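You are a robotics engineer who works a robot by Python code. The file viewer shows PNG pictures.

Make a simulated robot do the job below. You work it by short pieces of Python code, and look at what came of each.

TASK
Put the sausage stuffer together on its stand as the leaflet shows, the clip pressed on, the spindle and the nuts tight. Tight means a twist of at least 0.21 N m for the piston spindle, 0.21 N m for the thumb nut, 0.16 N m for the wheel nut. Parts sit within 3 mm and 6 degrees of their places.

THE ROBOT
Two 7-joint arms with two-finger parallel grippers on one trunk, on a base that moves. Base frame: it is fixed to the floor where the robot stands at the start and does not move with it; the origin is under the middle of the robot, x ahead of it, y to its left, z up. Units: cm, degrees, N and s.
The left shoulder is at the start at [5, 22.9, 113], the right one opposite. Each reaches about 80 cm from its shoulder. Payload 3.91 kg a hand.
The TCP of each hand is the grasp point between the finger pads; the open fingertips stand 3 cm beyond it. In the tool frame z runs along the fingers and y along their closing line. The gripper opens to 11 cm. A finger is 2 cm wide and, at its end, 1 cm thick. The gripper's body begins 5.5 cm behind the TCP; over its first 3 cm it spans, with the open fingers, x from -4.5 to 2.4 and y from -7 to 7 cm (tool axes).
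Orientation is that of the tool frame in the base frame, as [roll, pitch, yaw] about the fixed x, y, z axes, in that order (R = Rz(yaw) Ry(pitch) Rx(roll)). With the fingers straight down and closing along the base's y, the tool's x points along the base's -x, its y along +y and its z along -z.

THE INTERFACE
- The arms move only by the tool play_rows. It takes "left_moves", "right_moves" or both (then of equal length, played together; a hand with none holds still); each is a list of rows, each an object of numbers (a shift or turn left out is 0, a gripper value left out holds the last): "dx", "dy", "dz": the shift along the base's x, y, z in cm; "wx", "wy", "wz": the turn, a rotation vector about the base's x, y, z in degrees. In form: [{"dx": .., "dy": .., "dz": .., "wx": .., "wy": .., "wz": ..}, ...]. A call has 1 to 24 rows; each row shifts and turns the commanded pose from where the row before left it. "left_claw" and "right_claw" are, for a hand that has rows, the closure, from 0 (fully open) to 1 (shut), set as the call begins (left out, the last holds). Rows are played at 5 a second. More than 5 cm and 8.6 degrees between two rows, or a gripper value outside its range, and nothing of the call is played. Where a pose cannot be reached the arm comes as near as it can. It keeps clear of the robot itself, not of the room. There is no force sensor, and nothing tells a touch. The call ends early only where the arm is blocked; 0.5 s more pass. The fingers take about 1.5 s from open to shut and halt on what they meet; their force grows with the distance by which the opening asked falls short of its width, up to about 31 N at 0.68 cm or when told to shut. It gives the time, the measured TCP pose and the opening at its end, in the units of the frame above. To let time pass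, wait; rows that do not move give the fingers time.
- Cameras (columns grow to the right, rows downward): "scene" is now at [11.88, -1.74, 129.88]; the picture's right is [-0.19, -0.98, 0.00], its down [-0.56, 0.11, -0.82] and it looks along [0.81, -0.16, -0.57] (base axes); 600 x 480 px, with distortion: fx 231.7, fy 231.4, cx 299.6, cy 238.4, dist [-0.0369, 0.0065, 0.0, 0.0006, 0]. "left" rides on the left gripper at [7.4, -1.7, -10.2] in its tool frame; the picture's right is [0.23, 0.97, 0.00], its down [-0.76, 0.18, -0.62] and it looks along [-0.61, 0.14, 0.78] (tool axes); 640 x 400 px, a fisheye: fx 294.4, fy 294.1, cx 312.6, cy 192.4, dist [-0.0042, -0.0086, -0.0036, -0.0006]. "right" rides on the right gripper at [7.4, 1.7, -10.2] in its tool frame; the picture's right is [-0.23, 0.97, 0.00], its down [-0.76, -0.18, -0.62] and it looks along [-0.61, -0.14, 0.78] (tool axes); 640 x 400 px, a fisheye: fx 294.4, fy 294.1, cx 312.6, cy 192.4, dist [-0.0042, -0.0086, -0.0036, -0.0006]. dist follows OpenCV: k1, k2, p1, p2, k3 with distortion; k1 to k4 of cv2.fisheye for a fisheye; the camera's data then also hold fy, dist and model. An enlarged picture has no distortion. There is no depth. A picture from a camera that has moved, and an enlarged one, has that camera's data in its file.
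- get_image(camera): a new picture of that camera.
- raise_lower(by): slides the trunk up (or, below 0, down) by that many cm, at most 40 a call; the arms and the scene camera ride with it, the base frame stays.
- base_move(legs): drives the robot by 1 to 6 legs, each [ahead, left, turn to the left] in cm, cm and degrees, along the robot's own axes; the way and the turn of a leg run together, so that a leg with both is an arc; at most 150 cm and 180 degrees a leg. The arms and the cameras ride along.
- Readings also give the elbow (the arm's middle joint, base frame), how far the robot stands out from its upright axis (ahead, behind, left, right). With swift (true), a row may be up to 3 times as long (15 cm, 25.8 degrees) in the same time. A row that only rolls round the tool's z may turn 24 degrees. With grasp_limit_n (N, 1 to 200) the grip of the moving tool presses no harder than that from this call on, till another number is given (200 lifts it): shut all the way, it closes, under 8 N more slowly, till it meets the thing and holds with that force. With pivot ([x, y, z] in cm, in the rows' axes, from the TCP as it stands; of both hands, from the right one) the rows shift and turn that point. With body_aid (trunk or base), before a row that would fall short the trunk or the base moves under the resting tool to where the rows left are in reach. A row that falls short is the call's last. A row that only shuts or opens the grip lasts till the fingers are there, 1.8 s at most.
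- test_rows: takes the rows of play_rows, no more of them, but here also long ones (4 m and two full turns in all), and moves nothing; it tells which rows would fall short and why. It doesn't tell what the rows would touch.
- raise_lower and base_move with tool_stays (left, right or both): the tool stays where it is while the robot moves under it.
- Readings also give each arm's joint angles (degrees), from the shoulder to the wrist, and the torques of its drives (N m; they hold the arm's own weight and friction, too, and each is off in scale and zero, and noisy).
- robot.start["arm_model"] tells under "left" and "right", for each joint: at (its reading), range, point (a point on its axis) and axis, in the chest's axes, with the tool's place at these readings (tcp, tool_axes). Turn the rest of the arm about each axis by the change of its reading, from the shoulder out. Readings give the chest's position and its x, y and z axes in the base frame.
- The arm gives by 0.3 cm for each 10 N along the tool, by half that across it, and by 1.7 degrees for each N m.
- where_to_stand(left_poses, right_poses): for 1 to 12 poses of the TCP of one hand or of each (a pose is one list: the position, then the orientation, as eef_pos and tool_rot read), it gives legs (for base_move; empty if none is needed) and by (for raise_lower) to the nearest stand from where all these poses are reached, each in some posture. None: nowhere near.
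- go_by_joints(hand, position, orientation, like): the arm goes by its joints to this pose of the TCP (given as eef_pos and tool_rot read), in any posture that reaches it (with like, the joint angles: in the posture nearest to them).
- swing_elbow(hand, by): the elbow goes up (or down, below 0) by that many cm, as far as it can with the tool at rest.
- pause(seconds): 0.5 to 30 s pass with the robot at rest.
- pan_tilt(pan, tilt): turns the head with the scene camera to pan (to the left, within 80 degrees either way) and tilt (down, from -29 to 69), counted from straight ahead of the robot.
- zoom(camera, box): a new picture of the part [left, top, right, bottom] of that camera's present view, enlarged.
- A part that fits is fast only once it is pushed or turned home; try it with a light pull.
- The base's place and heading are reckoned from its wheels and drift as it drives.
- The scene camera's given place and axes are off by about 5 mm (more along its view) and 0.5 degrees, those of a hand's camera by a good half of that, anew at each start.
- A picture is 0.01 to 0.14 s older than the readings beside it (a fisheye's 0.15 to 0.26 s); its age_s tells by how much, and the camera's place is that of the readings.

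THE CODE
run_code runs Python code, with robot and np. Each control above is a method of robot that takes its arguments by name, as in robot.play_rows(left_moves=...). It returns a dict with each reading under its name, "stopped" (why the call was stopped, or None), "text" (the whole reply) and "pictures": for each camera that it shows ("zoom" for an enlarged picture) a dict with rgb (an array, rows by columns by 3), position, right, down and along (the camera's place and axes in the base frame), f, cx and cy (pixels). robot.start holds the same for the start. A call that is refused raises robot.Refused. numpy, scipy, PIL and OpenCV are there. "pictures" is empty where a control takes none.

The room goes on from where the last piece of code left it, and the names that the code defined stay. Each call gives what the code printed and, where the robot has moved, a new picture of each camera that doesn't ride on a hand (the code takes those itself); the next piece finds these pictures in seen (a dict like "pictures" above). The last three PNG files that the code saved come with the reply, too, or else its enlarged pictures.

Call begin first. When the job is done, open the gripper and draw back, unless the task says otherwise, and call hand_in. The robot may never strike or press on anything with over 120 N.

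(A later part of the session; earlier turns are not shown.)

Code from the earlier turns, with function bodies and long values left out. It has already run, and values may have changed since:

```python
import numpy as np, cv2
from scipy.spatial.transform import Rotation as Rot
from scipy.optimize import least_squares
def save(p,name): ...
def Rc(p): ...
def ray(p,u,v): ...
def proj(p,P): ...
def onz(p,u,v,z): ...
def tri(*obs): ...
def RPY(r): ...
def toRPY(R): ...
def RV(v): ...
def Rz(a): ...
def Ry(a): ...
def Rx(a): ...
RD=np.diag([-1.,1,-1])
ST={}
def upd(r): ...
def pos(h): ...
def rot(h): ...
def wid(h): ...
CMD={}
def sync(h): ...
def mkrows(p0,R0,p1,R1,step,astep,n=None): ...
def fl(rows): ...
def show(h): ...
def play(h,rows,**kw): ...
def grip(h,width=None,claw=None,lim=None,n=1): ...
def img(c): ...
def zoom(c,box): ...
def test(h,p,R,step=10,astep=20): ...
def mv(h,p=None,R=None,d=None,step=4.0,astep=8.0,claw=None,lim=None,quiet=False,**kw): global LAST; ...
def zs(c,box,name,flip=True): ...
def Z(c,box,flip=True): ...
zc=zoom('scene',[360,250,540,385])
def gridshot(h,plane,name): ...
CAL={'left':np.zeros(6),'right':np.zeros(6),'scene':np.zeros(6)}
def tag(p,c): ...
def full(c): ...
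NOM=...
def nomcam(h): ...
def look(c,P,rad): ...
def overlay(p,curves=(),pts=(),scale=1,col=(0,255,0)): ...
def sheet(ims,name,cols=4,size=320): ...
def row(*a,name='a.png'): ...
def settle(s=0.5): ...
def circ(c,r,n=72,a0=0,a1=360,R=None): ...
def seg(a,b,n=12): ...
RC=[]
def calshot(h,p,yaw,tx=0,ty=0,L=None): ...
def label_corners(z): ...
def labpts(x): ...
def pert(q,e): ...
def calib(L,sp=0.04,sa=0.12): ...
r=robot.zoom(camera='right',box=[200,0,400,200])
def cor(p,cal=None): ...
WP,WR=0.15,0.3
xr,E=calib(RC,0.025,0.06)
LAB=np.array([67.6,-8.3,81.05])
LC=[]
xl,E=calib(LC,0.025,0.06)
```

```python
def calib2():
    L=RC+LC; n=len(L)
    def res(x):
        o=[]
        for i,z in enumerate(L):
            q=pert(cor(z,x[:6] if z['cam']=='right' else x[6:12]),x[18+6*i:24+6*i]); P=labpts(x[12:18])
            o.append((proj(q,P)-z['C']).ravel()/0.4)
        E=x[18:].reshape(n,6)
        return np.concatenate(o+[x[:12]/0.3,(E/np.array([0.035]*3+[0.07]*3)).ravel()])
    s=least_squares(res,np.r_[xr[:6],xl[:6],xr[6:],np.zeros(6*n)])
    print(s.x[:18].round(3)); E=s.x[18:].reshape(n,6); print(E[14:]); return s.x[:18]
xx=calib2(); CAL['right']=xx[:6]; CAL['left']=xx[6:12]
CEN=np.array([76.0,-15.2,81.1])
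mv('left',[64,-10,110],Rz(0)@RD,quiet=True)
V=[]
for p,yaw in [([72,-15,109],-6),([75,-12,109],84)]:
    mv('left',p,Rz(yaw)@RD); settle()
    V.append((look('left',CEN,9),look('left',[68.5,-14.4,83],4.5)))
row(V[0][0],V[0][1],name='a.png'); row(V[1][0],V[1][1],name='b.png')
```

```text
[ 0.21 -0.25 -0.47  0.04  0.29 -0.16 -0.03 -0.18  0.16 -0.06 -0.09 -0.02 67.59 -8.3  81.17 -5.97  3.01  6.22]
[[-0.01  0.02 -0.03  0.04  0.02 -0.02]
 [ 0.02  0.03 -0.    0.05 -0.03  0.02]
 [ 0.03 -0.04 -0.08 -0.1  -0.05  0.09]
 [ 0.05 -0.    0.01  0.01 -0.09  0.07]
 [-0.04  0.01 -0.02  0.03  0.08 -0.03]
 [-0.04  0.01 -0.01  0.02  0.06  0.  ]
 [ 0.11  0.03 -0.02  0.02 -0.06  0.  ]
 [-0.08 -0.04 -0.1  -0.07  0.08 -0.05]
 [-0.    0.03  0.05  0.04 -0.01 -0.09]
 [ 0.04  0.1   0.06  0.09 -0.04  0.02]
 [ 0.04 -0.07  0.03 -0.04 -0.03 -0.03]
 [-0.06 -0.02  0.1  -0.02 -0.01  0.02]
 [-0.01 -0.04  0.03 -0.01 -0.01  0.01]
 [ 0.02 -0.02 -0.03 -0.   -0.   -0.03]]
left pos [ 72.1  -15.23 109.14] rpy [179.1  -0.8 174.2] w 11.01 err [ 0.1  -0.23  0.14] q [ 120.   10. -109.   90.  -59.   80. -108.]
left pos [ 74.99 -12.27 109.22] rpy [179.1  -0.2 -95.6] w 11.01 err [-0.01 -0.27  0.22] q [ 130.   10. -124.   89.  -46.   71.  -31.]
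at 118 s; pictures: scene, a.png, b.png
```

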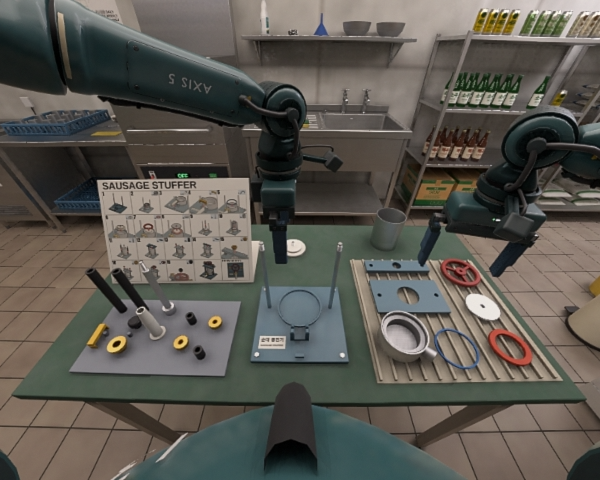

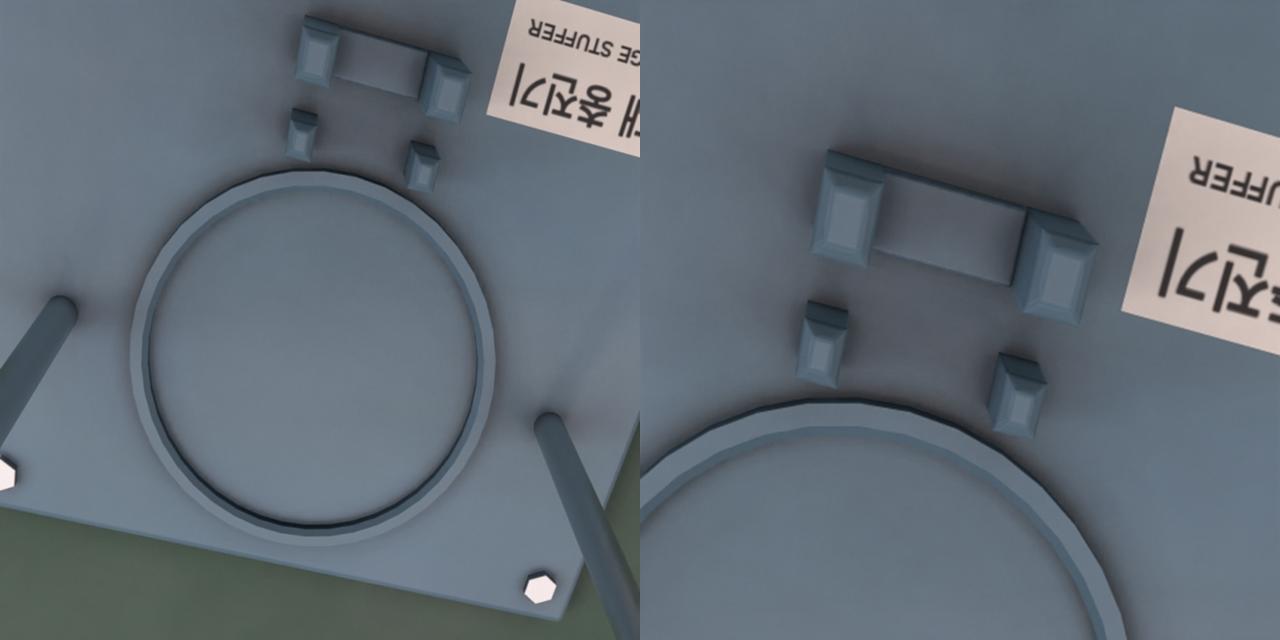

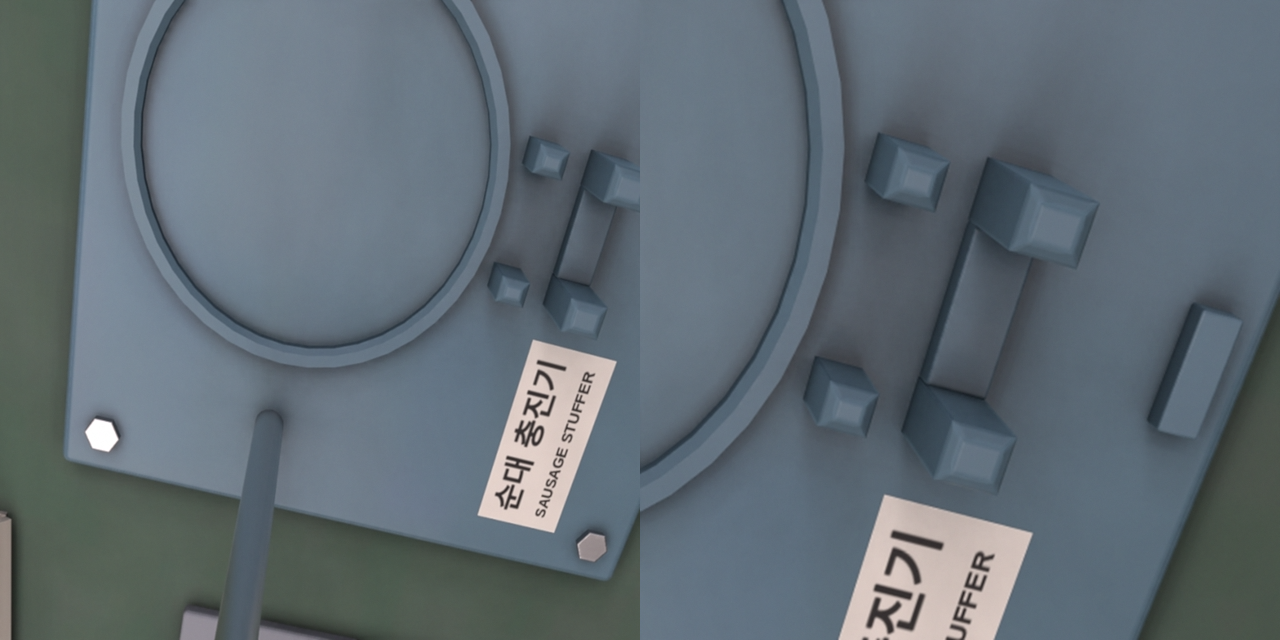

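```python
src4 = r'''
from scipy.ndimage import map_coordinates
def _sm(p):
    if 'sm' not in p: p['sm']=cv2.GaussianBlur(np.sqrt(p['rgb'].astype(np.float32)+8)*16,(0,0),1.2)
    return p['sm']
def edges(p,P,k,thr=1.0):
    q=np.atleast_2d(proj(p,P)); t=np.gradient(q,axis=0); t/=np.linalg.norm(t,axis=1)[:,None]+1e-9
    n=np.stack([t[:,1],-t[:,0]],1); ks=np.arange(-k-1,k+1.01,0.5); im=_sm(p); H,W=im.shape[:2]
    X=q[:,None,:]+ks[None,:,None]*n[:,None,:]
    pr=sum(np.stack([map_coordinates(im[...,c],[X[...,1]+s*t[:,None,1],X[...,0]+s*t[:,None,0]],order=1,mode='nearest') for c in range(3)],-1) for s in(-1.5,0,1.5))/3
    g=np.linalg.norm(np.gradient(pr,axis=1),axis=2)*2
    gw=g*np.exp(-0.5*(ks/(1.2*k))**2)
    i=np.argmax(gw[:,1:-1],1)+1; r=np.arange(len(q)); a,b,c=g[r,i-1],g[r,i],g[r,i+1]
    ok=(b>=a)&(b>=c)&(b>thr)&(q[:,0]>3)&(q[:,0]<W-4)&(q[:,1]>3)&(q[:,1]<H-4)
    off=ks[i]+0.5*np.clip(0.5*(a-c)/np.minimum(a-2*b+c,-1e-6),-1,1)
    return q+n*off[:,None],n,ok
def fit(views,model,x0,free=None,ks=(12,6,3),name=None,thr=1.0,prior=None,verbose=True):
    """model(x,view)->list of 3D curves"""
    x=np.array(x0,float); free=list(range(len(x))) if free is None else list(free)
    for k in ks:
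        obs=[[edges(p,c,k,thr) for c in model(x,p)] for p in views]
        def res(y):
            xx=x.copy(); xx[free]=y; o=[]
            for p,ob in zip(views,obs):
                for c,(e,n,ok) in zip(model(xx,p),ob): o.append((((np.atleast_2d(proj(p,c))-e)*n).sum(1))[ok])
            o.append((y-np.array(x0,float)[free])*(0.5 if prior is None else np.array(prior)[free]))
            return np.concatenate(o)
        s=least_squares(res,x[free],loss='soft_l1',f_scale=1.0)
        s=least_squares(res,s.x,loss='cauchy',f_scale=1.0); x[free]=s.x
    r=res(s.x); tot=sum(len(c) for p in views for c in model(x,p))
    if verbose: print('fit',np.array2string(x,precision=3),'inliers %d/%d'%((abs(r)<1.5).sum()-len(free),tot),'med %.2f'%np.median(abs(r)))
    if name: row(*[overlay(p,model(x,p)) for p in views[:3]],name=name)
    return x
def sil(p,c0,c1,r,n=14,r1=None):
    """the two silhouette lines of a cylinder"""
    c0=np.array(c0,float); c1=np.array(c1,float); a=(c1-c0)/np.linalg.norm(c1-c0); r1=r if r1 is None else r1
    v=p['position']-c0; v=v-a*(v@a); D=np.linalg.norm(v); v/=D; w=np.cross(a,v); o=[]
    for s in(1,-1):
        cs=min((r+r1)/2/D,0.99); m=v*cs+s*w*np.sqrt(1-cs*cs); o.append(seg(c0+m*r,c1+m*r1,n))
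    return o
def arc(p,c,r,side='far',half=80,n=30):
    v=p['position']-np.array(c); a=np.degrees(np.arctan2(v[1],v[0]))+(180 if side=='far' else 0)
    return circ(c,r,n,a-half,a+half)
def circfit(P):
    P=np.array(P); A=np.c_[2*P[:,:2],np.ones(len(P))]; s=np.linalg.lstsq(A,(P[:,:2]**2).sum(1),rcond=None)[0]
    return np.array([s[0],s[1],P[:,2].mean(),np.sqrt(s[2]+s[0]**2+s[1]**2)])
def cpx(p,px,z): return circfit([onz(p,u,v,z) for u,v in px])
'''
open('fit.py','w').write(src4); exec(src4)
a,b=V[0][0],V[1][0]
print(cpx(a,[(131,355),(495,355),(313,171),(313,546)],81.7), cpx(b,[(122,125),(510,140),(320,367)],81.7))
xs=fit([a,b],lambda x,p:[circ(x[:3],x[3])],cpx(a,[(131,355),(495,355),(313,171),(313,546)],81.7),name='a.png')
a,b=V[0][1],V[1][1]
for n,pa,pb in [('tall R top',(845-640,217),(1060-640,228)),('tall L top',(1065-640,279),(968-640,458)),('short R',(822-640,353),(920-640,180)),('short L',(1021-640,404),(850-640,411))]:
    print(n,tri((a,*pa),(b,*pb)))
```

```text
[ 76.46 -15.67  81.7    5.8 ] [ 76.45 -15.74  81.7    5.8 ]
fit [ 76.274 -15.699  81.623   5.642] inliers 64/144 med 0.46
tall R top (array([ 67.63, -16.56,  84.94]), [0.03, 0.03])
tall L top (array([ 68.06, -12.98,  84.31]), [0.05, 0.05])
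short R (array([ 69.7 , -16.76,  83.41]), [0.05, 0.05])
short L (array([ 70.06, -13.28,  83.29]), [0.03, 0.03])
at 118 s; pictures: a.png
```

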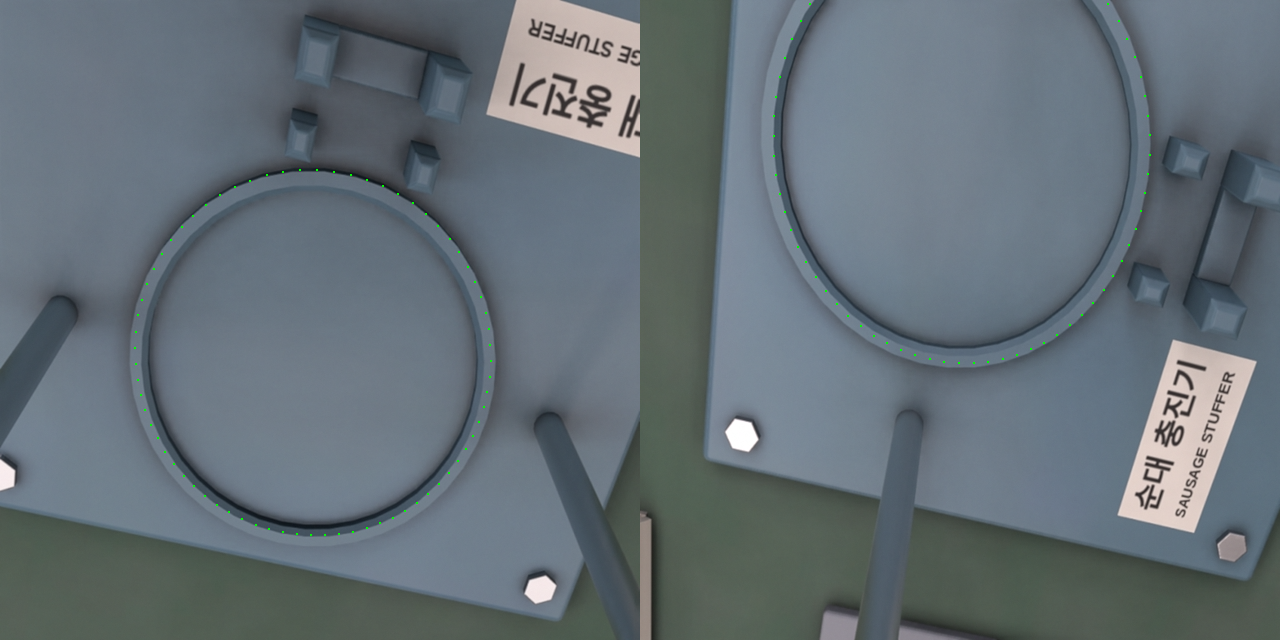

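```python
a,b=V[0][0],V[1][0]
xs=fit([a,b],lambda x,p:[circ(x[:3],x[3])],[76.45,-15.7,81.7,5.8],ks=(3,2,2))
mv('left',[66,-8,109],Rz(0)@RD,quiet=True)
mv('left',[62,-11,93],Rz(-6)@RD); settle()
f1=look('left',[68.3,-14.8,83],4.5); r1=look('left',[77.2,-7.8,88],7); r2=look('left',[75.6,-23.6,88],7)
mv('left',[65,-6,91],Rz(-40)@RD); settle()
f2=look('left',[68.3,-14.8,83],4.5)
mv('left',[64,-6,100],Rz(-6)@RD,quiet=True)
row(f1,f2,name='a.png'); row(r1,r2,name='b.png')
```

```text
fit [ 76.472 -15.713  81.63    5.817] inliers 102/144 med 0.26
left pos [ 61.95 -11.05  93.11] rpy [179.1  -0.4 174.2] w 11.01 err [-0.05 -0.05  0.11] q [ 113.   11. -123.  118.  -80.   56.  -82.]
left pos [65.02 -6.09 91.06] rpy [178.8  -0.1 140. ] w 11.01 err [ 0.02 -0.09  0.06] q [ 110.   20. -127.  120.  -87.   56. -122.]
at 125 s; pictures: scene, a.png, b.png
```

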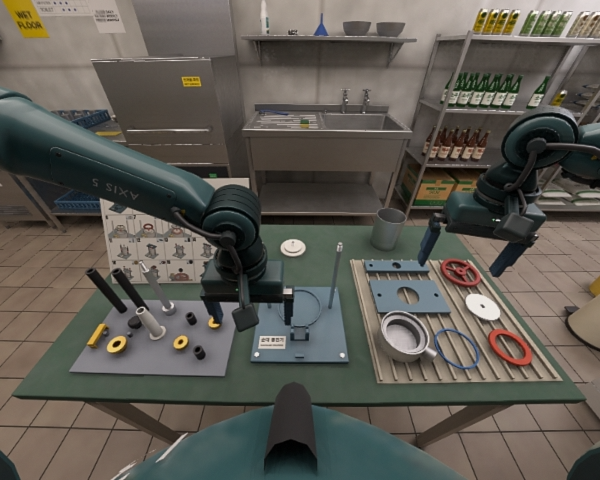

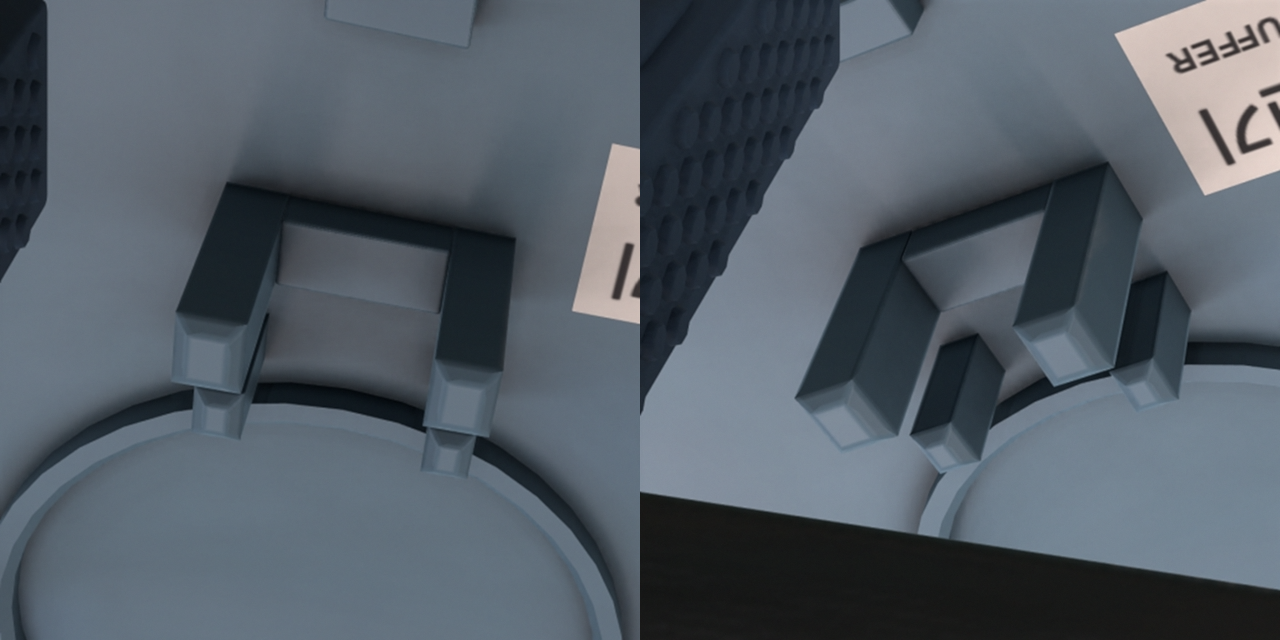

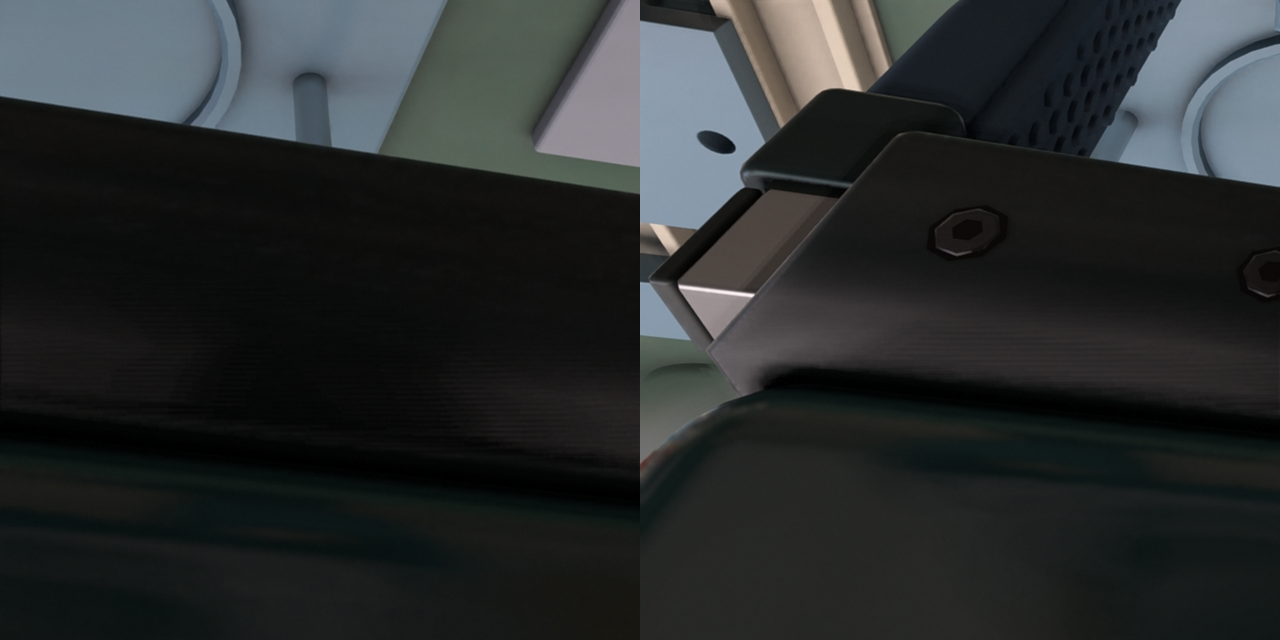

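```python
def err(h):
    p1,R1=CMD[h]; return pos(h)-p1, Rot.from_matrix(rot(h)@R1.T).as_rotvec(degrees=True)
def trim(h,tol=0.06,atol=0.2,n=2,axes=(1,1,1)):
    for i in range(n):
        e,w=err(h); e=e*np.array(axes)
        if np.abs(e).max()<tol and np.abs(w).max()<atol: break
        k=max(1,int(np.ceil(max(np.linalg.norm(e)/3,np.linalg.norm(w)/6))))
        play(h,[dict(dx=-e[0]/k,dy=-e[1]/k,dz=-e[2]/k,wx=-w[0]/k,wy=-w[1]/k,wz=-w[2]/k)]*k)
def go(h,p=None,R=None,d=None,quiet=False,**kw):
    r=mv(h,p,R,d,quiet=True,**kw)
    if not r['stopped']: trim(h)
    if not quiet: e,w=err(h); print(h,pos(h),'err',e,w,'w',wid(h),'q',np.array(ST[h+'_joint angles']).round(0))
    return r
go('left')
YAW=-6.0; O=np.array([76.47,-15.71,0.]); ZB=81.15
def toS(P): return (np.array(P)-O)@Rz(YAW)
def frS(x,y=None,z=None):
    P=np.array(x if y is None else [x,y,z],float); return P@Rz(YAW).T+O
for n,pa,pb in [('tallR foot front out',(228,183),(861-640,247)),('tallL foot front out',(516,238),(1108-640,163)),('tallR shoulder front out',(177,311),(796-640,398)),('tallL shoulder front out',(503,371),(1069-640,309)),('tallL shoulder back out',(490,436),(1114-640,371)),('tallL shoulder front in',(436,361),(1014-640,326)),('tallR shoulder front in',(250,321),(853-640,380)),('tallR top',(207,358),(846-640,425)),('tallL top',(461,410),(1057-640,357)),('short R top',(217,417),(946-640,455)),('short L top',(447,457),(1146-640,391)),('saddle R front',(283,222),(903-640,259)),('saddle R back',(277,283),(940-640,311)),('rest back L',(469,47),(912-640,33))]:
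    X,e=tri((f1,*pa),(f2,*pb)); print(n,toS(X),e)
a,b=V[0][0],V[1][0]
xL=fit([a,b,r1],lambda x,p:sil(p,[x[0],x[1],82],[x[0],x[1],85 if p is r1 else 89],x[2]),[77.3,-7.8,0.45],ks=(10,5,3)); print(toS([xL[0],xL[1],0]))
print(toS(onz(a,63,309,ZB)),toS(onz(a,548,426,ZB)),toS(onz(b,269,423,ZB)))
b=V[1][1]
for zz in (81.8,82): print([toS(onz(b,u-640,v,zz)) for u,v in [(1203,310),(1241,320),(1194,438),(1157,430)]])
```

```text
left [ 64.03  -5.96 100.03] err [0.03 0.04 0.03] [0.22 0.18 0.1 ] w 11.01 q [ 123.   24. -121.  124.  -71.   62.  -94.]
tallR foot front out [-9.19 -2.12 81.18] [0.03, 0.03]
tallL foot front out [-9.22  2.28 81.24] [0.05, 0.05]
tallR shoulder front out [-9.17 -2.13 84.74] [0.04, 0.04]
tallL shoulder front out [-9.29  2.28 84.92] [0.05, 0.05]
tallL shoulder back out [-8.07  2.3  84.85] [0.07, 0.07]
tallL shoulder front in [-9.18  1.37 84.78] [0.02, 0.02]
tallR shoulder front in [-9.21 -1.17 84.77] [0.07, 0.07]
tallR top [-8.57 -1.67 84.86] [0.05, 0.05]
tallL top [-8.7   1.82 85.11] [0.01, 0.01]
short R top [-6.49 -1.67 83.45] [0.05, 0.05]
short L top [-6.48  1.81 83.43] [0.04, 0.04]
saddle R front [-9.15 -1.17 81.92] [0.03, 0.03]
saddle R back [-8.09 -1.16 81.97] [0.03, 0.03]
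rest back L [-12.46   1.07  81.94] [0.05, 0.05]
fit [77.306 -7.685  0.498] inliers 65/84 med 0.36
[-0.01  8.07  0.  ]
[-0.11 -7.99 81.15] [-0.04  8.02 81.15] [-0.    7.97 81.15]
[array([-12.49,  -1.02,  81.8 ]), array([-13.21,  -1.03,  81.8 ]), array([-13.23,   0.93,  81.8 ]), array([-12.51,   0.96,  81.8 ])]
[array([-12.42,  -1.03,  82.  ]), array([-13.14,  -1.04,  82.  ]), array([-13.16,   0.9 ,  82.  ]), array([-12.44,   0.94,  82.  ])]
at 127 s; pictures: scene
```

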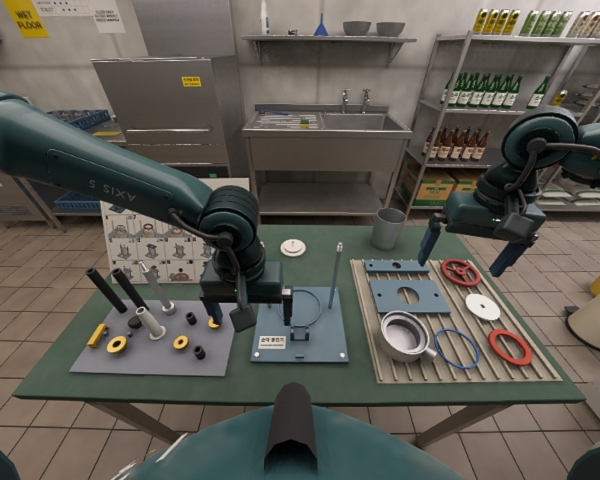

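```python
YAW=-6.1
mv('left',[62,-4,110],Rz(0)@RD,quiet=True); mv('left',[64,18,110],Rz(10)@RD)
print(toS(onz(zc,146,281,84.8)),toS(onz(zc,316,337,80.8)),toS(onz(zc,494,335,81)),toS(onz(zc,400,199,81)),toS(onz(zc,325,84,82)),toS(onz(zc,154,160,81)),toS(onz(zc,116,64,81.6)))
HP=onz(zc,146,281,84.8)+[0.4,-0.6,0]
HV=[]
for d,yaw in [([0,0,14],-6),([0,0,14],-96),([0,0,14],-186)]:
    mv('right',HP+d,Rz(yaw)@RD); settle(); HV.append(look('right',HP+[0,-1,-1],9))
row(HV[0],HV[1],name='a.png'); row(HV[2],name='b.png')
```

```text
left pos [ 63.89  17.89 110.01] rpy [ 179.9    0.1 -170. ] w 11.01 err [-0.11 -0.11  0.01] q [ 144.   78. -123.  130.  -70.   99. -114.]
[ -9.55 -22.89  84.8 ] [-11.57 -35.45  80.8 ] [-11.47 -48.03  81.  ] [ -0.41 -48.14  81.  ] [ 11.29 -47.76  82.  ] [  3.37 -29.21  81.  ] [ 14.15 -29.17  81.6 ]
right pos [ 65.08 -37.98  98.76] rpy [179.9   0.  173.9] w 10.99 err [ 0.14  0.08 -0.04] q [ 116.   58. -120.  122.  -83.   76. -120.]
right pos [ 64.97 -38.17  98.73] rpy [-179.9    0.    83.9] w 10.99 err [ 0.03 -0.11 -0.07] q [ 118.   58. -124.  123.  -82.   75.  -30.]
right pos [ 65.02 -38.12  98.73] rpy [-179.9   -0.1   -6.3] w 10.99 err [ 0.08 -0.06 -0.07] q [ 117.   58. -122.  123.  -82.   75.   60.]
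at 138 s; pictures: scene, a.png, b.png
```

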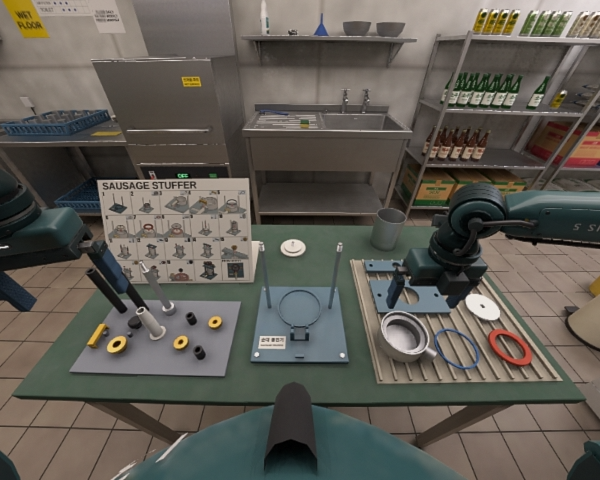

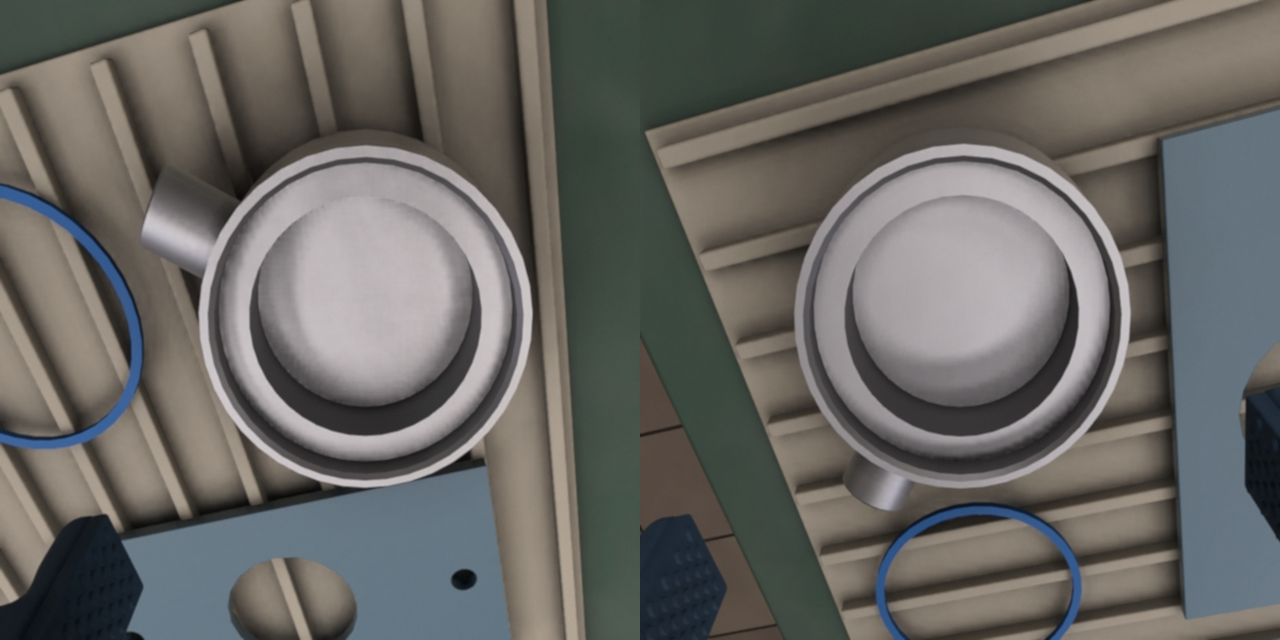

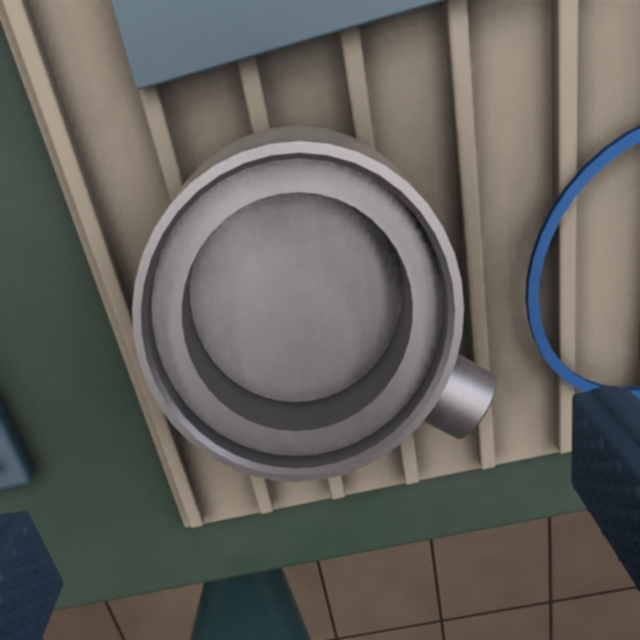

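```python
def cfit(obs,z0):
    """obs: list of (view,[px...]) on one horizontal circle -> x,y,z,r"""
    x0=cpx(obs[0][0],obs[0][1],z0)
    def res(x): return [np.linalg.norm(onz(p,u%640,v,x[2])[:2]-x[:2])-x[3] for p,px in obs for u,v in px]+[(x[2]-z0)*0.003]
    s=least_squares(res,x0); return s.x
a,b,c=HV
x0=cfit([(a,[(200,315),(532,315),(366,145),(366,487)]),(b,[(796,315),(1130,315),(963,144),(963,487)]),(c,[(133,315),(464,315),(299,141),(299,481)])],84.8); print(x0)
xh=fit(HV,lambda x,p:[circ(x[:3],x[3])],x0,ks=(3,2))
x0=cfit([(a,[(250,315),(482,315),(366,196),(366,434)]),(b,[(845,315),(1079,315),(963,195),(963,435)]),(c,[(183,312),(412,312),(299,193),(299,429)])],84); print(x0)
xh2=fit(HV,lambda x,p:[circ(x[:3],x[3])],x0,ks=(3,2))
xh3=fit(HV,lambda x,p:[arc(p,x[:3],x[3],'far',70)],[xh2[0],xh2[1],81.3,xh2[3]],free=[2],ks=(8,3,2))
xh4=fit(HV,lambda x,p:[arc(p,x[:3],x[3],'far',70)],[xh2[0],xh2[1],xh2[2],4.7],free=[3],ks=(4,3,2))
def outlet(x,p):
    d=Rz(x[0])@[1,0,0]; c=np.array([xh[0],xh[1],x[1]])
    Rr=Rz(x[0])@Ry(90)
    return sil(p,c+d*6.4,c+d*(x[3]-0.1),x[2],8)+[circ(c+d*x[3],x[2],12,130,230,R=Rr)]
print(onz(a,150,205,82.3)-xh[:3])
xo=fit([a,c],outlet,[-112,82.3,1.25,7.6],ks=(15,8,4,2),name='a.png')
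```

```text
[ 65.06 -38.28  85.36   5.21]
fit [ 65.055 -38.287  85.334   5.221] inliers 119/216 med 0.32
[ 65.05 -38.27  84.1    3.79]
fit [ 65.053 -38.271  84.105   3.804] inliers 131/216 med 0.35
fit [ 65.053 -38.271  81.468   3.804] inliers 58/90 med 0.51
fit [ 65.053 -38.271  84.105   4.779] inliers 45/90 med 0.16
[-5.35 -5.43 -3.03]
fit [-112.165   82.6      1.594    7.484] inliers 10/56 med 0.20
at 138 s; pictures: a.png
```

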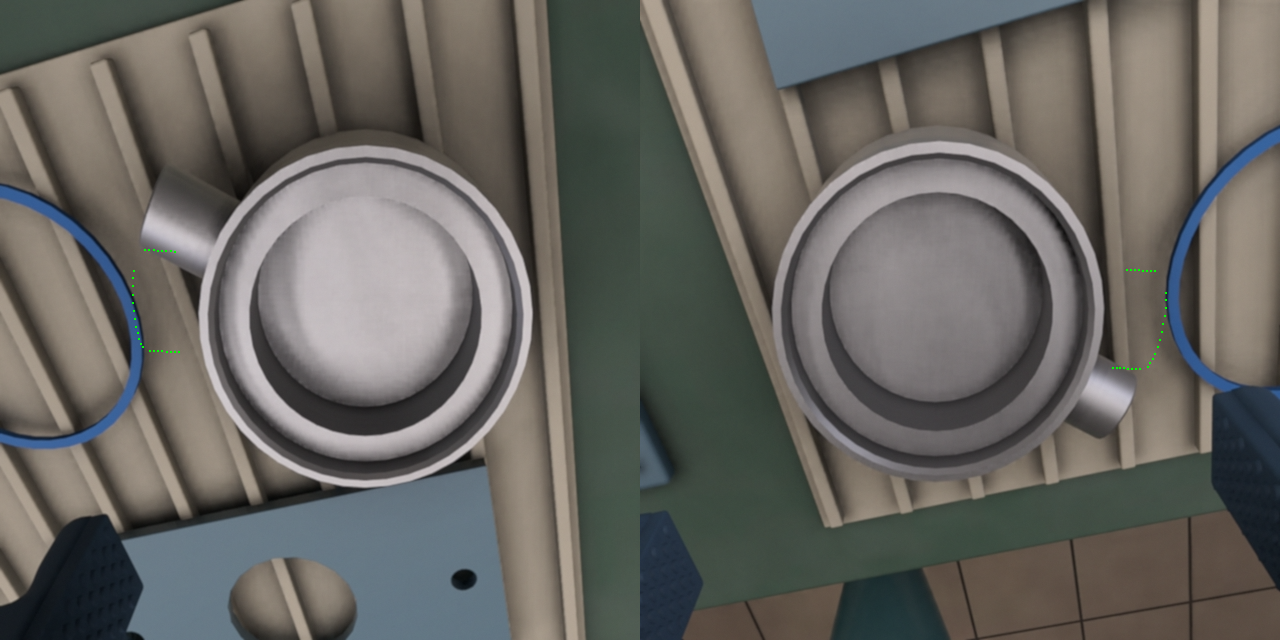

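```python
xo=fit([a,c],outlet,[-134.5,82.6,1.25,7.6],ks=(12,8,4,2),name='a.png')
print(tri((a,106,517),(a,106,517)) if 0 else '')
mv('right',[65,-38,102],Rz(-96)@RD)
FV=[]
for w in (9,5,1.5):
    grip('right',w); settle(); FV.append((wid('right'),look('right',pos('right')+rot('right')@[0,0,1.5],w/2+2.5)))
grip('right',11)
def fing(w,zt=3.0,hx=1.0,th=1.0):
    o=[]
    for s in(1,-1):
        o+=[seg([hx,s*w/2,-2],[hx,s*w/2,zt],10),seg([-hx,s*w/2,-2],[-hx,s*w/2,zt],10),seg([-hx,s*w/2,zt],[hx,s*w/2,zt],6),seg([hx,s*w/2,zt],[hx,s*(w/2+th),zt],4)]
    return o
def T2W(p,c): return c@p['Rh'].T+p['Ph']
row(*[overlay(p,[T2W(p,c) for c in fing(w)]) for w,p in FV[1:]],name='b.png')
```

```text
fit [-135.828   82.92     1.283    7.369] inliers 37/56 med 0.25

right pos [ 64.99 -38.16 102.18] rpy [179.9  -0.1  84.2] w 10.99 err [-0.01 -0.16  0.18] q [ 118.   59. -117.  122.  -79.   81.  -31.]
right width 8.98
right width 4.98
right width 1.5
right width 10.98
at 146 s; pictures: scene, a.png, b.png
```

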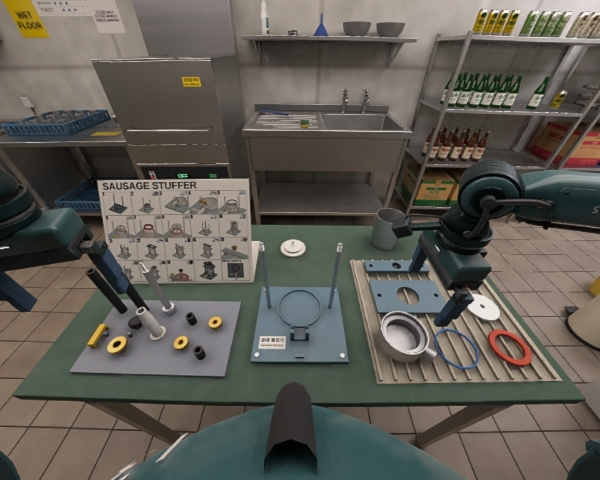

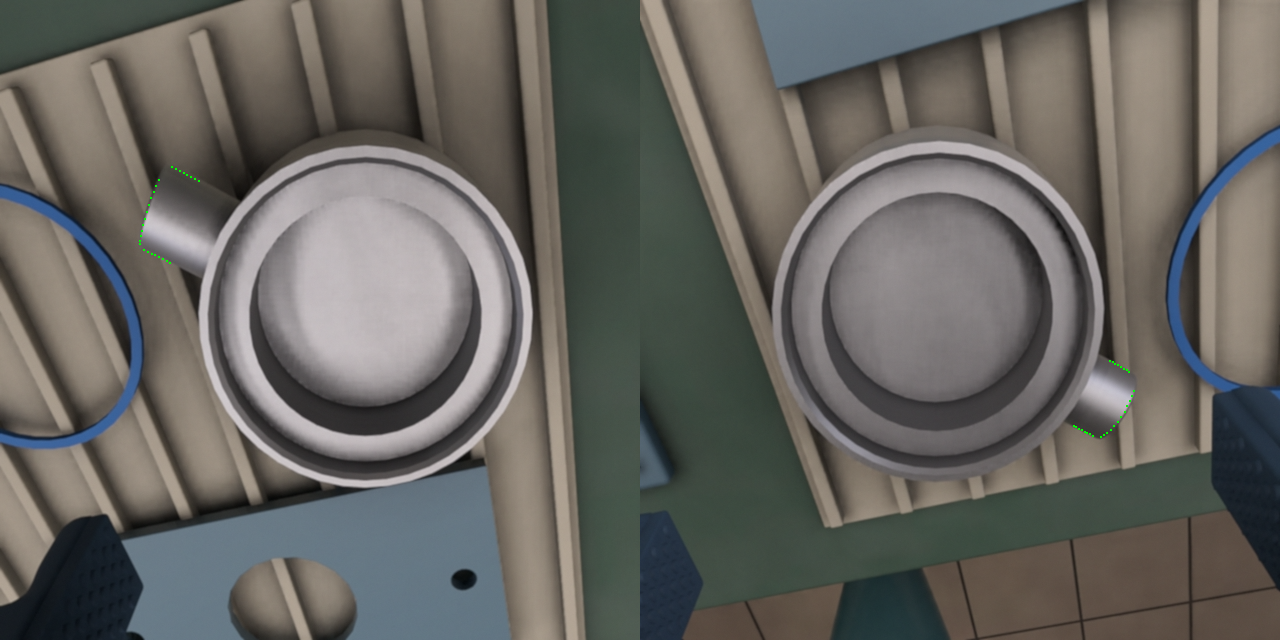

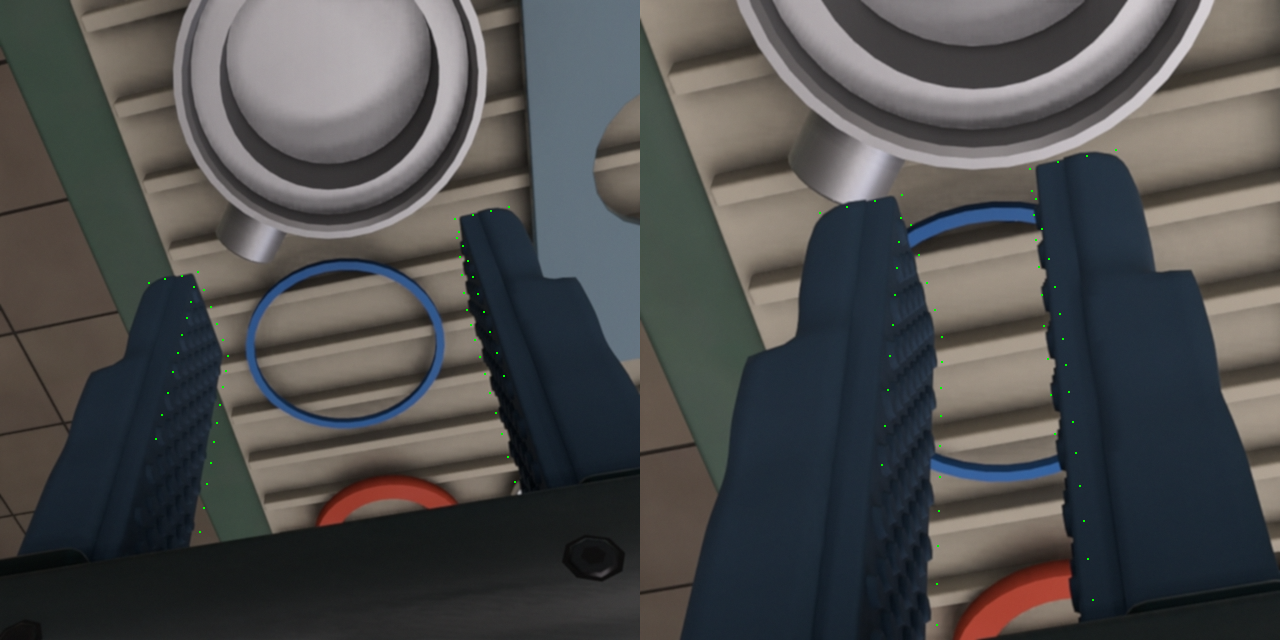

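```python
HC=xh[:3].copy(); psi=YAW-30+(-135.8-(YAW-180))
print(psi)
go('right',[HC[0],HC[1],102],Rz(psi)@RD)
go('right',[HC[0],HC[1],89.3]); settle()
z=look('right',HC,8)
x=fit([z],lambda x,p:[arc(p,x[:3],x[3],'near',60),arc(p,x[:3],x[3],'far',60)],xh,free=[0,1],ks=(6,3,2))
print('rel',x[:3]-z['Ph'])
row(overlay(z,[circ(x[:3],x[3])]+[T2W(z,c) for c in fing(11)]))
```

```text
14.199999999999982
right [ 65.01 -38.26 102.02] err [-0.05  0.03  0.02] [-0.07 -0.12  0.1 ] w 10.98 q [ 115.   60. -112.  122.  -80.   83. -141.]
right [ 65.15 -38.33  89.39] err [ 0.09 -0.04  0.09] [ 0.02 -0.1   0.  ] w 10.98 q [ 101.   57. -121.  120.  -96.   68. -138.]
fit [ 64.967 -38.293  85.334   5.221] inliers 36/60 med 0.38
rel [-0.19  0.03 -4.08]
at 153 s; pictures: scene, a.png
```

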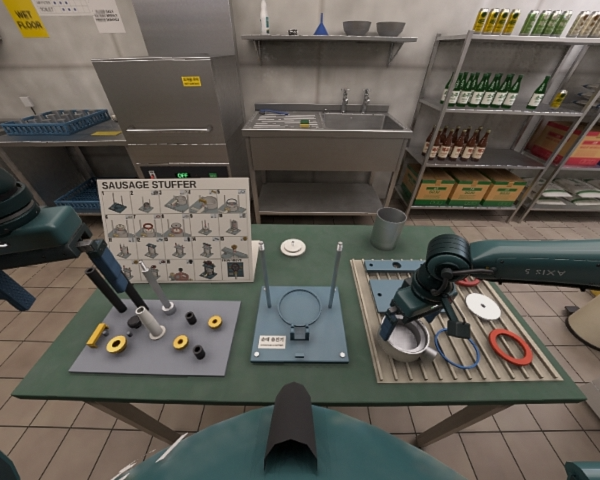

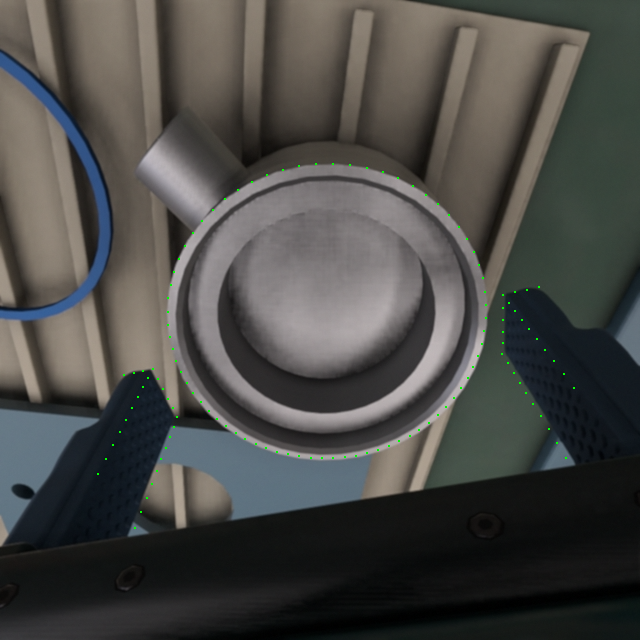

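```python
def tq(h): return np.array(ST[h+'_joint torques'])
go('right',[65.02,-38.28,88.8])
for zz in (88.0,87.0,85.6):
    mv('right',[65.02,-38.28,zz],step=0.5); print(tq('right'))
trim('right'); show('right')
grip('right',claw=1,lim=30); show('right')
mv('right',d=[0,0,3],step=0.7); print(tq('right')); settle()
z=look('right',HC+[0,0,3],8)
x=fit([z],lambda x,p:[arc(p,x[:3],x[3],'near',60),arc(p,x[:3],x[3],'far',40)],xh+[0,0,3,0],free=[0,1,2],ks=(8,3,2))
print('rel',x[:3]-z['Ph'])
row(overlay(z,[circ(x[:3],x[3])]))
```

```text
right [ 65.01 -38.33  88.79] err [-0.01 -0.05 -0.01] [ 0.05 -0.19  0.  ] w 10.98 q [ 100.   57. -121.  119.  -97.   67. -137.]
right pos [ 64.95 -38.34  87.89] rpy [ 179.9    0.1 -165.8] w 10.98 err [-0.07 -0.06 -0.11] q [  98.   56. -122.  119.  -98.   66. -137.]
[14.95 -0.81  7.24  1.51 -0.17  0.11 -0.06]
right pos [ 65.19 -38.2   87.01] rpy [-180.     0.1 -165.8] w 10.98 err [0.17 0.08 0.01] q [  97.   56. -122.  118.  -99.   65. -137.]
[15.07 -1.28  7.09  1.49 -0.22  0.07 -0.02]
right pos [ 65.11 -38.19  85.56] rpy [-180.     0.1 -165.8] w 10.98 err [ 0.09  0.09 -0.04] q [  95.   55. -122.  117. -101.   64. -136.]
[15.33 -0.78  6.6   1.63 -0.14  0.12  0.01]
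right pos [ 64.85 -38.26  85.66] rpy [-180.     0.2 -165.8] w 10.98 err [-0.17  0.02  0.06] q [  95.   55. -122.  118. -101.   64. -136.]
right width 10.37
right pos [ 64.88 -38.22  85.67] rpy [ 179.9   -0.2 -165.9] w 10.37 err [-0.14  0.06  0.07] q [  95.   55. -122.  117. -100.   64. -136.]
right pos [ 65.   -38.19  88.83] rpy [ 179.8   -0.2 -165.8] w 10.37 err [-0.02  0.09  0.23] q [  99.   57. -120.  119.  -97.   68. -138.]
[17.85 -0.41  8.82  1.41 -0.02  0.22 -0.12]
fit [ 65.072 -38.19   88.592   5.221] inliers 25/60 med 0.13
rel [ 0.07  0.01 -0.25]
at 161 s; pictures: scene, a.png
```

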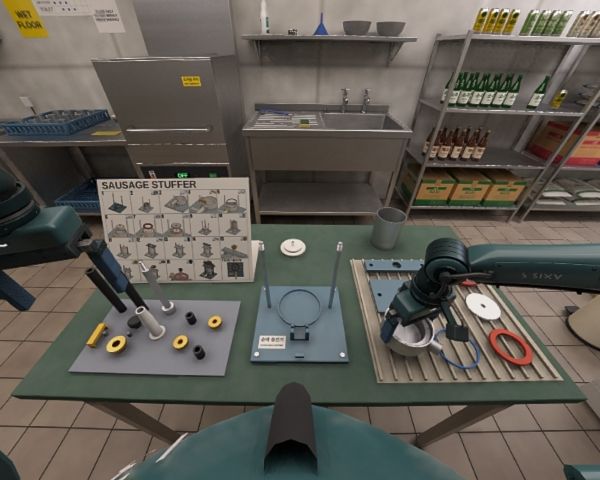

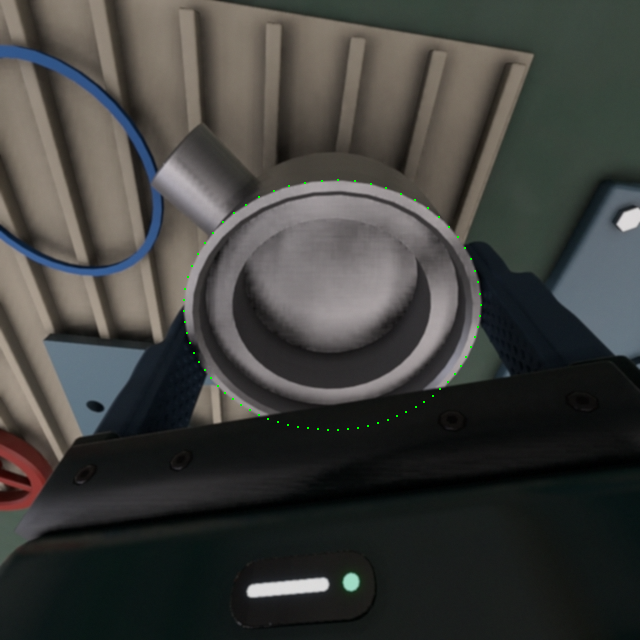

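```python
mv('right',[65,-38.2,110.5],step=3)
go('right',frS(0,0,110.5),Rz(YAW-30)@RD,step=3)
mv('right',frS(0,0,100),step=1.5)
go('right',frS(0,0,88.6),step=1.5); settle()
z=look('right',frS(-4,0,86),8)
def standcurves():
    o=[circ(frS(0,0,81.65),5.81,120)]
    for s in(1,-1):
        o.append(frS(np.array([[-9.2,s*1.27,84.8],[-9.2,s*2.2,84.8],[-8.07,s*2.2,84.8],[-8.07,s*1.27,84.8]])))
        o.append(frS(np.array([[-6.5,s*1.74,83.45]])))
    return o
row(overlay(z,standcurves()))
```

```text
right pos [ 64.85 -38.32 110.79] rpy [ 179.8   -0.2 -165.9] w 10.37 err [-0.15 -0.12  0.29] q [ 123.   59. -106.  118.  -69.   94. -143.]
right [ 76.46 -15.8  110.57] err [-0.01 -0.09  0.07] [ 0.02 -0.14  0.4 ] w 10.37 q [ 118.   11. -107.   82.  -61.   84.  -85.]
right pos [ 76.42 -15.82 100.2 ] rpy [-180.    -0.4  144.2] w 10.37 err [-0.05 -0.11  0.2 ] q [ 110.   11. -114.   86.  -68.   72.  -83.]
right [ 76.48 -15.79  88.66] err [ 0.01 -0.08  0.06] [-0.04  0.28 -0.1 ] w 10.37 q [  98.    7. -121.   82.  -77.   62.  -80.]
at 172 s; pictures: scene, a.png
```

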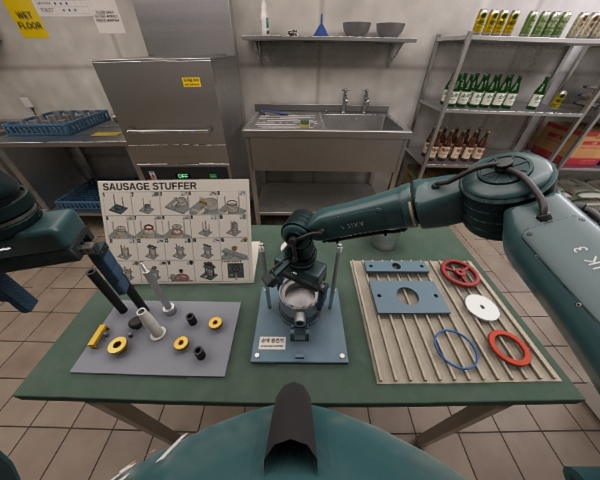

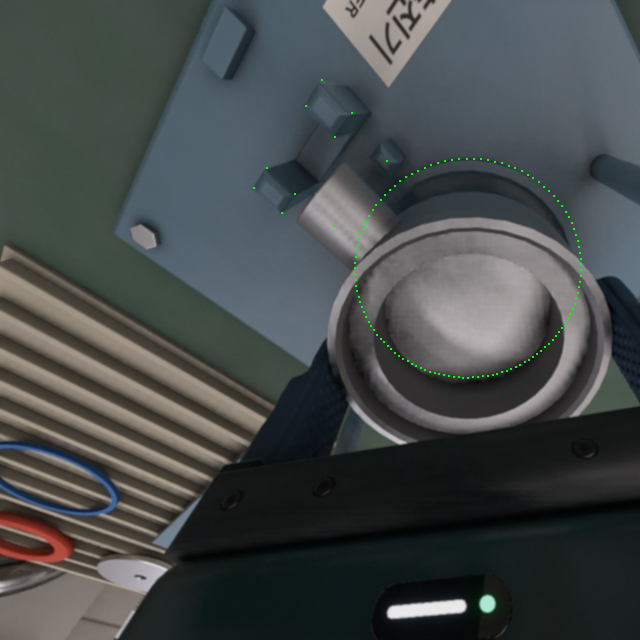

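```python
src5=r'''
AM=robot.start['arm_model']
def fk(h,q):
    m=AM[h]; R=np.eye(3); t=np.zeros(3); pts=[]; axs=[]
    for i in range(7):
        a=np.array(m['axis'][i],float); p=np.array(m['point'][i],float)
        pts.append(R@p+t); axs.append(R@a)
        Ri=RV(a/np.linalg.norm(a)*(q[i]-m['at'][i])); t=t+R@(p-Ri@p); R=R@Ri
    return np.array(pts),np.array(axs),R@np.array(m['tcp'])+t,R@np.array(m['tool_axes']).T
def chest():
    a=np.radians(ST['robot x, y, heading'][2]); return np.array(ST['chest position'],float),Rz(np.degrees(a))
def jac(h):
    P,A,t,R=fk(h,ST[h+'_joint angles']); c,C=chest()
    return (np.cross(A,t-P)/100)@C.T, A@C.T
SIG=np.array([0.4,0.45,0.25,0.2,0.06,0.06,0.03])
def force(h,t0):
    Jv,Jw=jac(h); A=np.vstack([np.hstack([Jv,Jw])/SIG[:,None],np.hstack([np.zeros((3,3)),np.eye(3)/0.3])])
    return -np.linalg.lstsq(A,np.r_[(tq(h)-t0)/SIG,0,0,0],rcond=None)[0]
def down(h,zmin,dz=0.25,stop=0.3,verbose=True,d=(0,0,-1)):
    d=np.array(d,float); t0=None; e0=0
    while CMD[h][0][2]>zmin+1e-6:
        s=min(dz,CMD[h][0][2]-zmin); r=mv(h,d=d*s,quiet=True)
        if t0 is None: t0=tq(h)
        e,w=err(h); F=force(h,t0)
        if verbose: print('z %.2f'%pos(h)[2],'e',e,'w',w,'F',F[:3].round(1))
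        if r['stopped'] or e[2]>stop: return True
    return False
'''
open('frc.py','w').write(src5); exec(src5)
x=fit([z],lambda x,p:[arc(p,x[:3],x[3],'near',100)],[76.5,-15.8,88.4,5.22],free=[0,1],ks=(8,3,2)); print(toS(x[:3]))
xh=x.copy()
xo=fit([z],outlet,[-186.1,88.4-2.41,1.28,7.37],free=[0],ks=(8,4,2))
down('right',85.5,dz=0.35)
```

```text
fit [ 76.541 -15.823  88.4     5.22 ] inliers 24/30 med 0.11
[ 0.08 -0.11 88.4 ]
fit [-186.063   85.99     1.28     7.37 ] inliers 14/28 med 0.47
z 88.19 e [-0.1   0.15 -0.06] w [-0.04  0.28 -0.1 ] F [-0. -0. -0.]
z 87.81 e [-0.05  0.   -0.09] w [-0.04  0.28 -0.1 ] F [ 1.5  0.9 -0.8]
z 87.59 e [-0.05  0.1   0.04] w [-0.04  0.28 -0.1 ] F [ 0.6  0.8 -1.2]
z 87.20 e [-0.15  0.08 -0.  ] w [-0.04  0.28 -0.1 ] F [ 0.6  0.6 -0.5]
z 86.91 e [-0.02  0.04  0.06] w [-0.04  0.28 -0.1 ] F [ 0.9  0.9 -0.3]
z 86.59 e [-0.14  0.04  0.09] w [-0.04  0.28 -0.1 ] F [ 0.8  0.1 -0.8]
z 86.22 e [-0.2  -0.02  0.07] w [-0.04  0.28 -0.1 ] F [ 1.9  2.1 -2. ]
z 85.84 e [-0.18  0.04  0.04] w [-0.04  0.28 -0.1 ] F [ 0.6  1.1 -0.8]
z 85.79 e [-0.16  0.04  0.29] w [ 0.06  0.08 -0.2 ] F [ 0.5 -0.4  7.3]
at 177 s; pictures: scene
```

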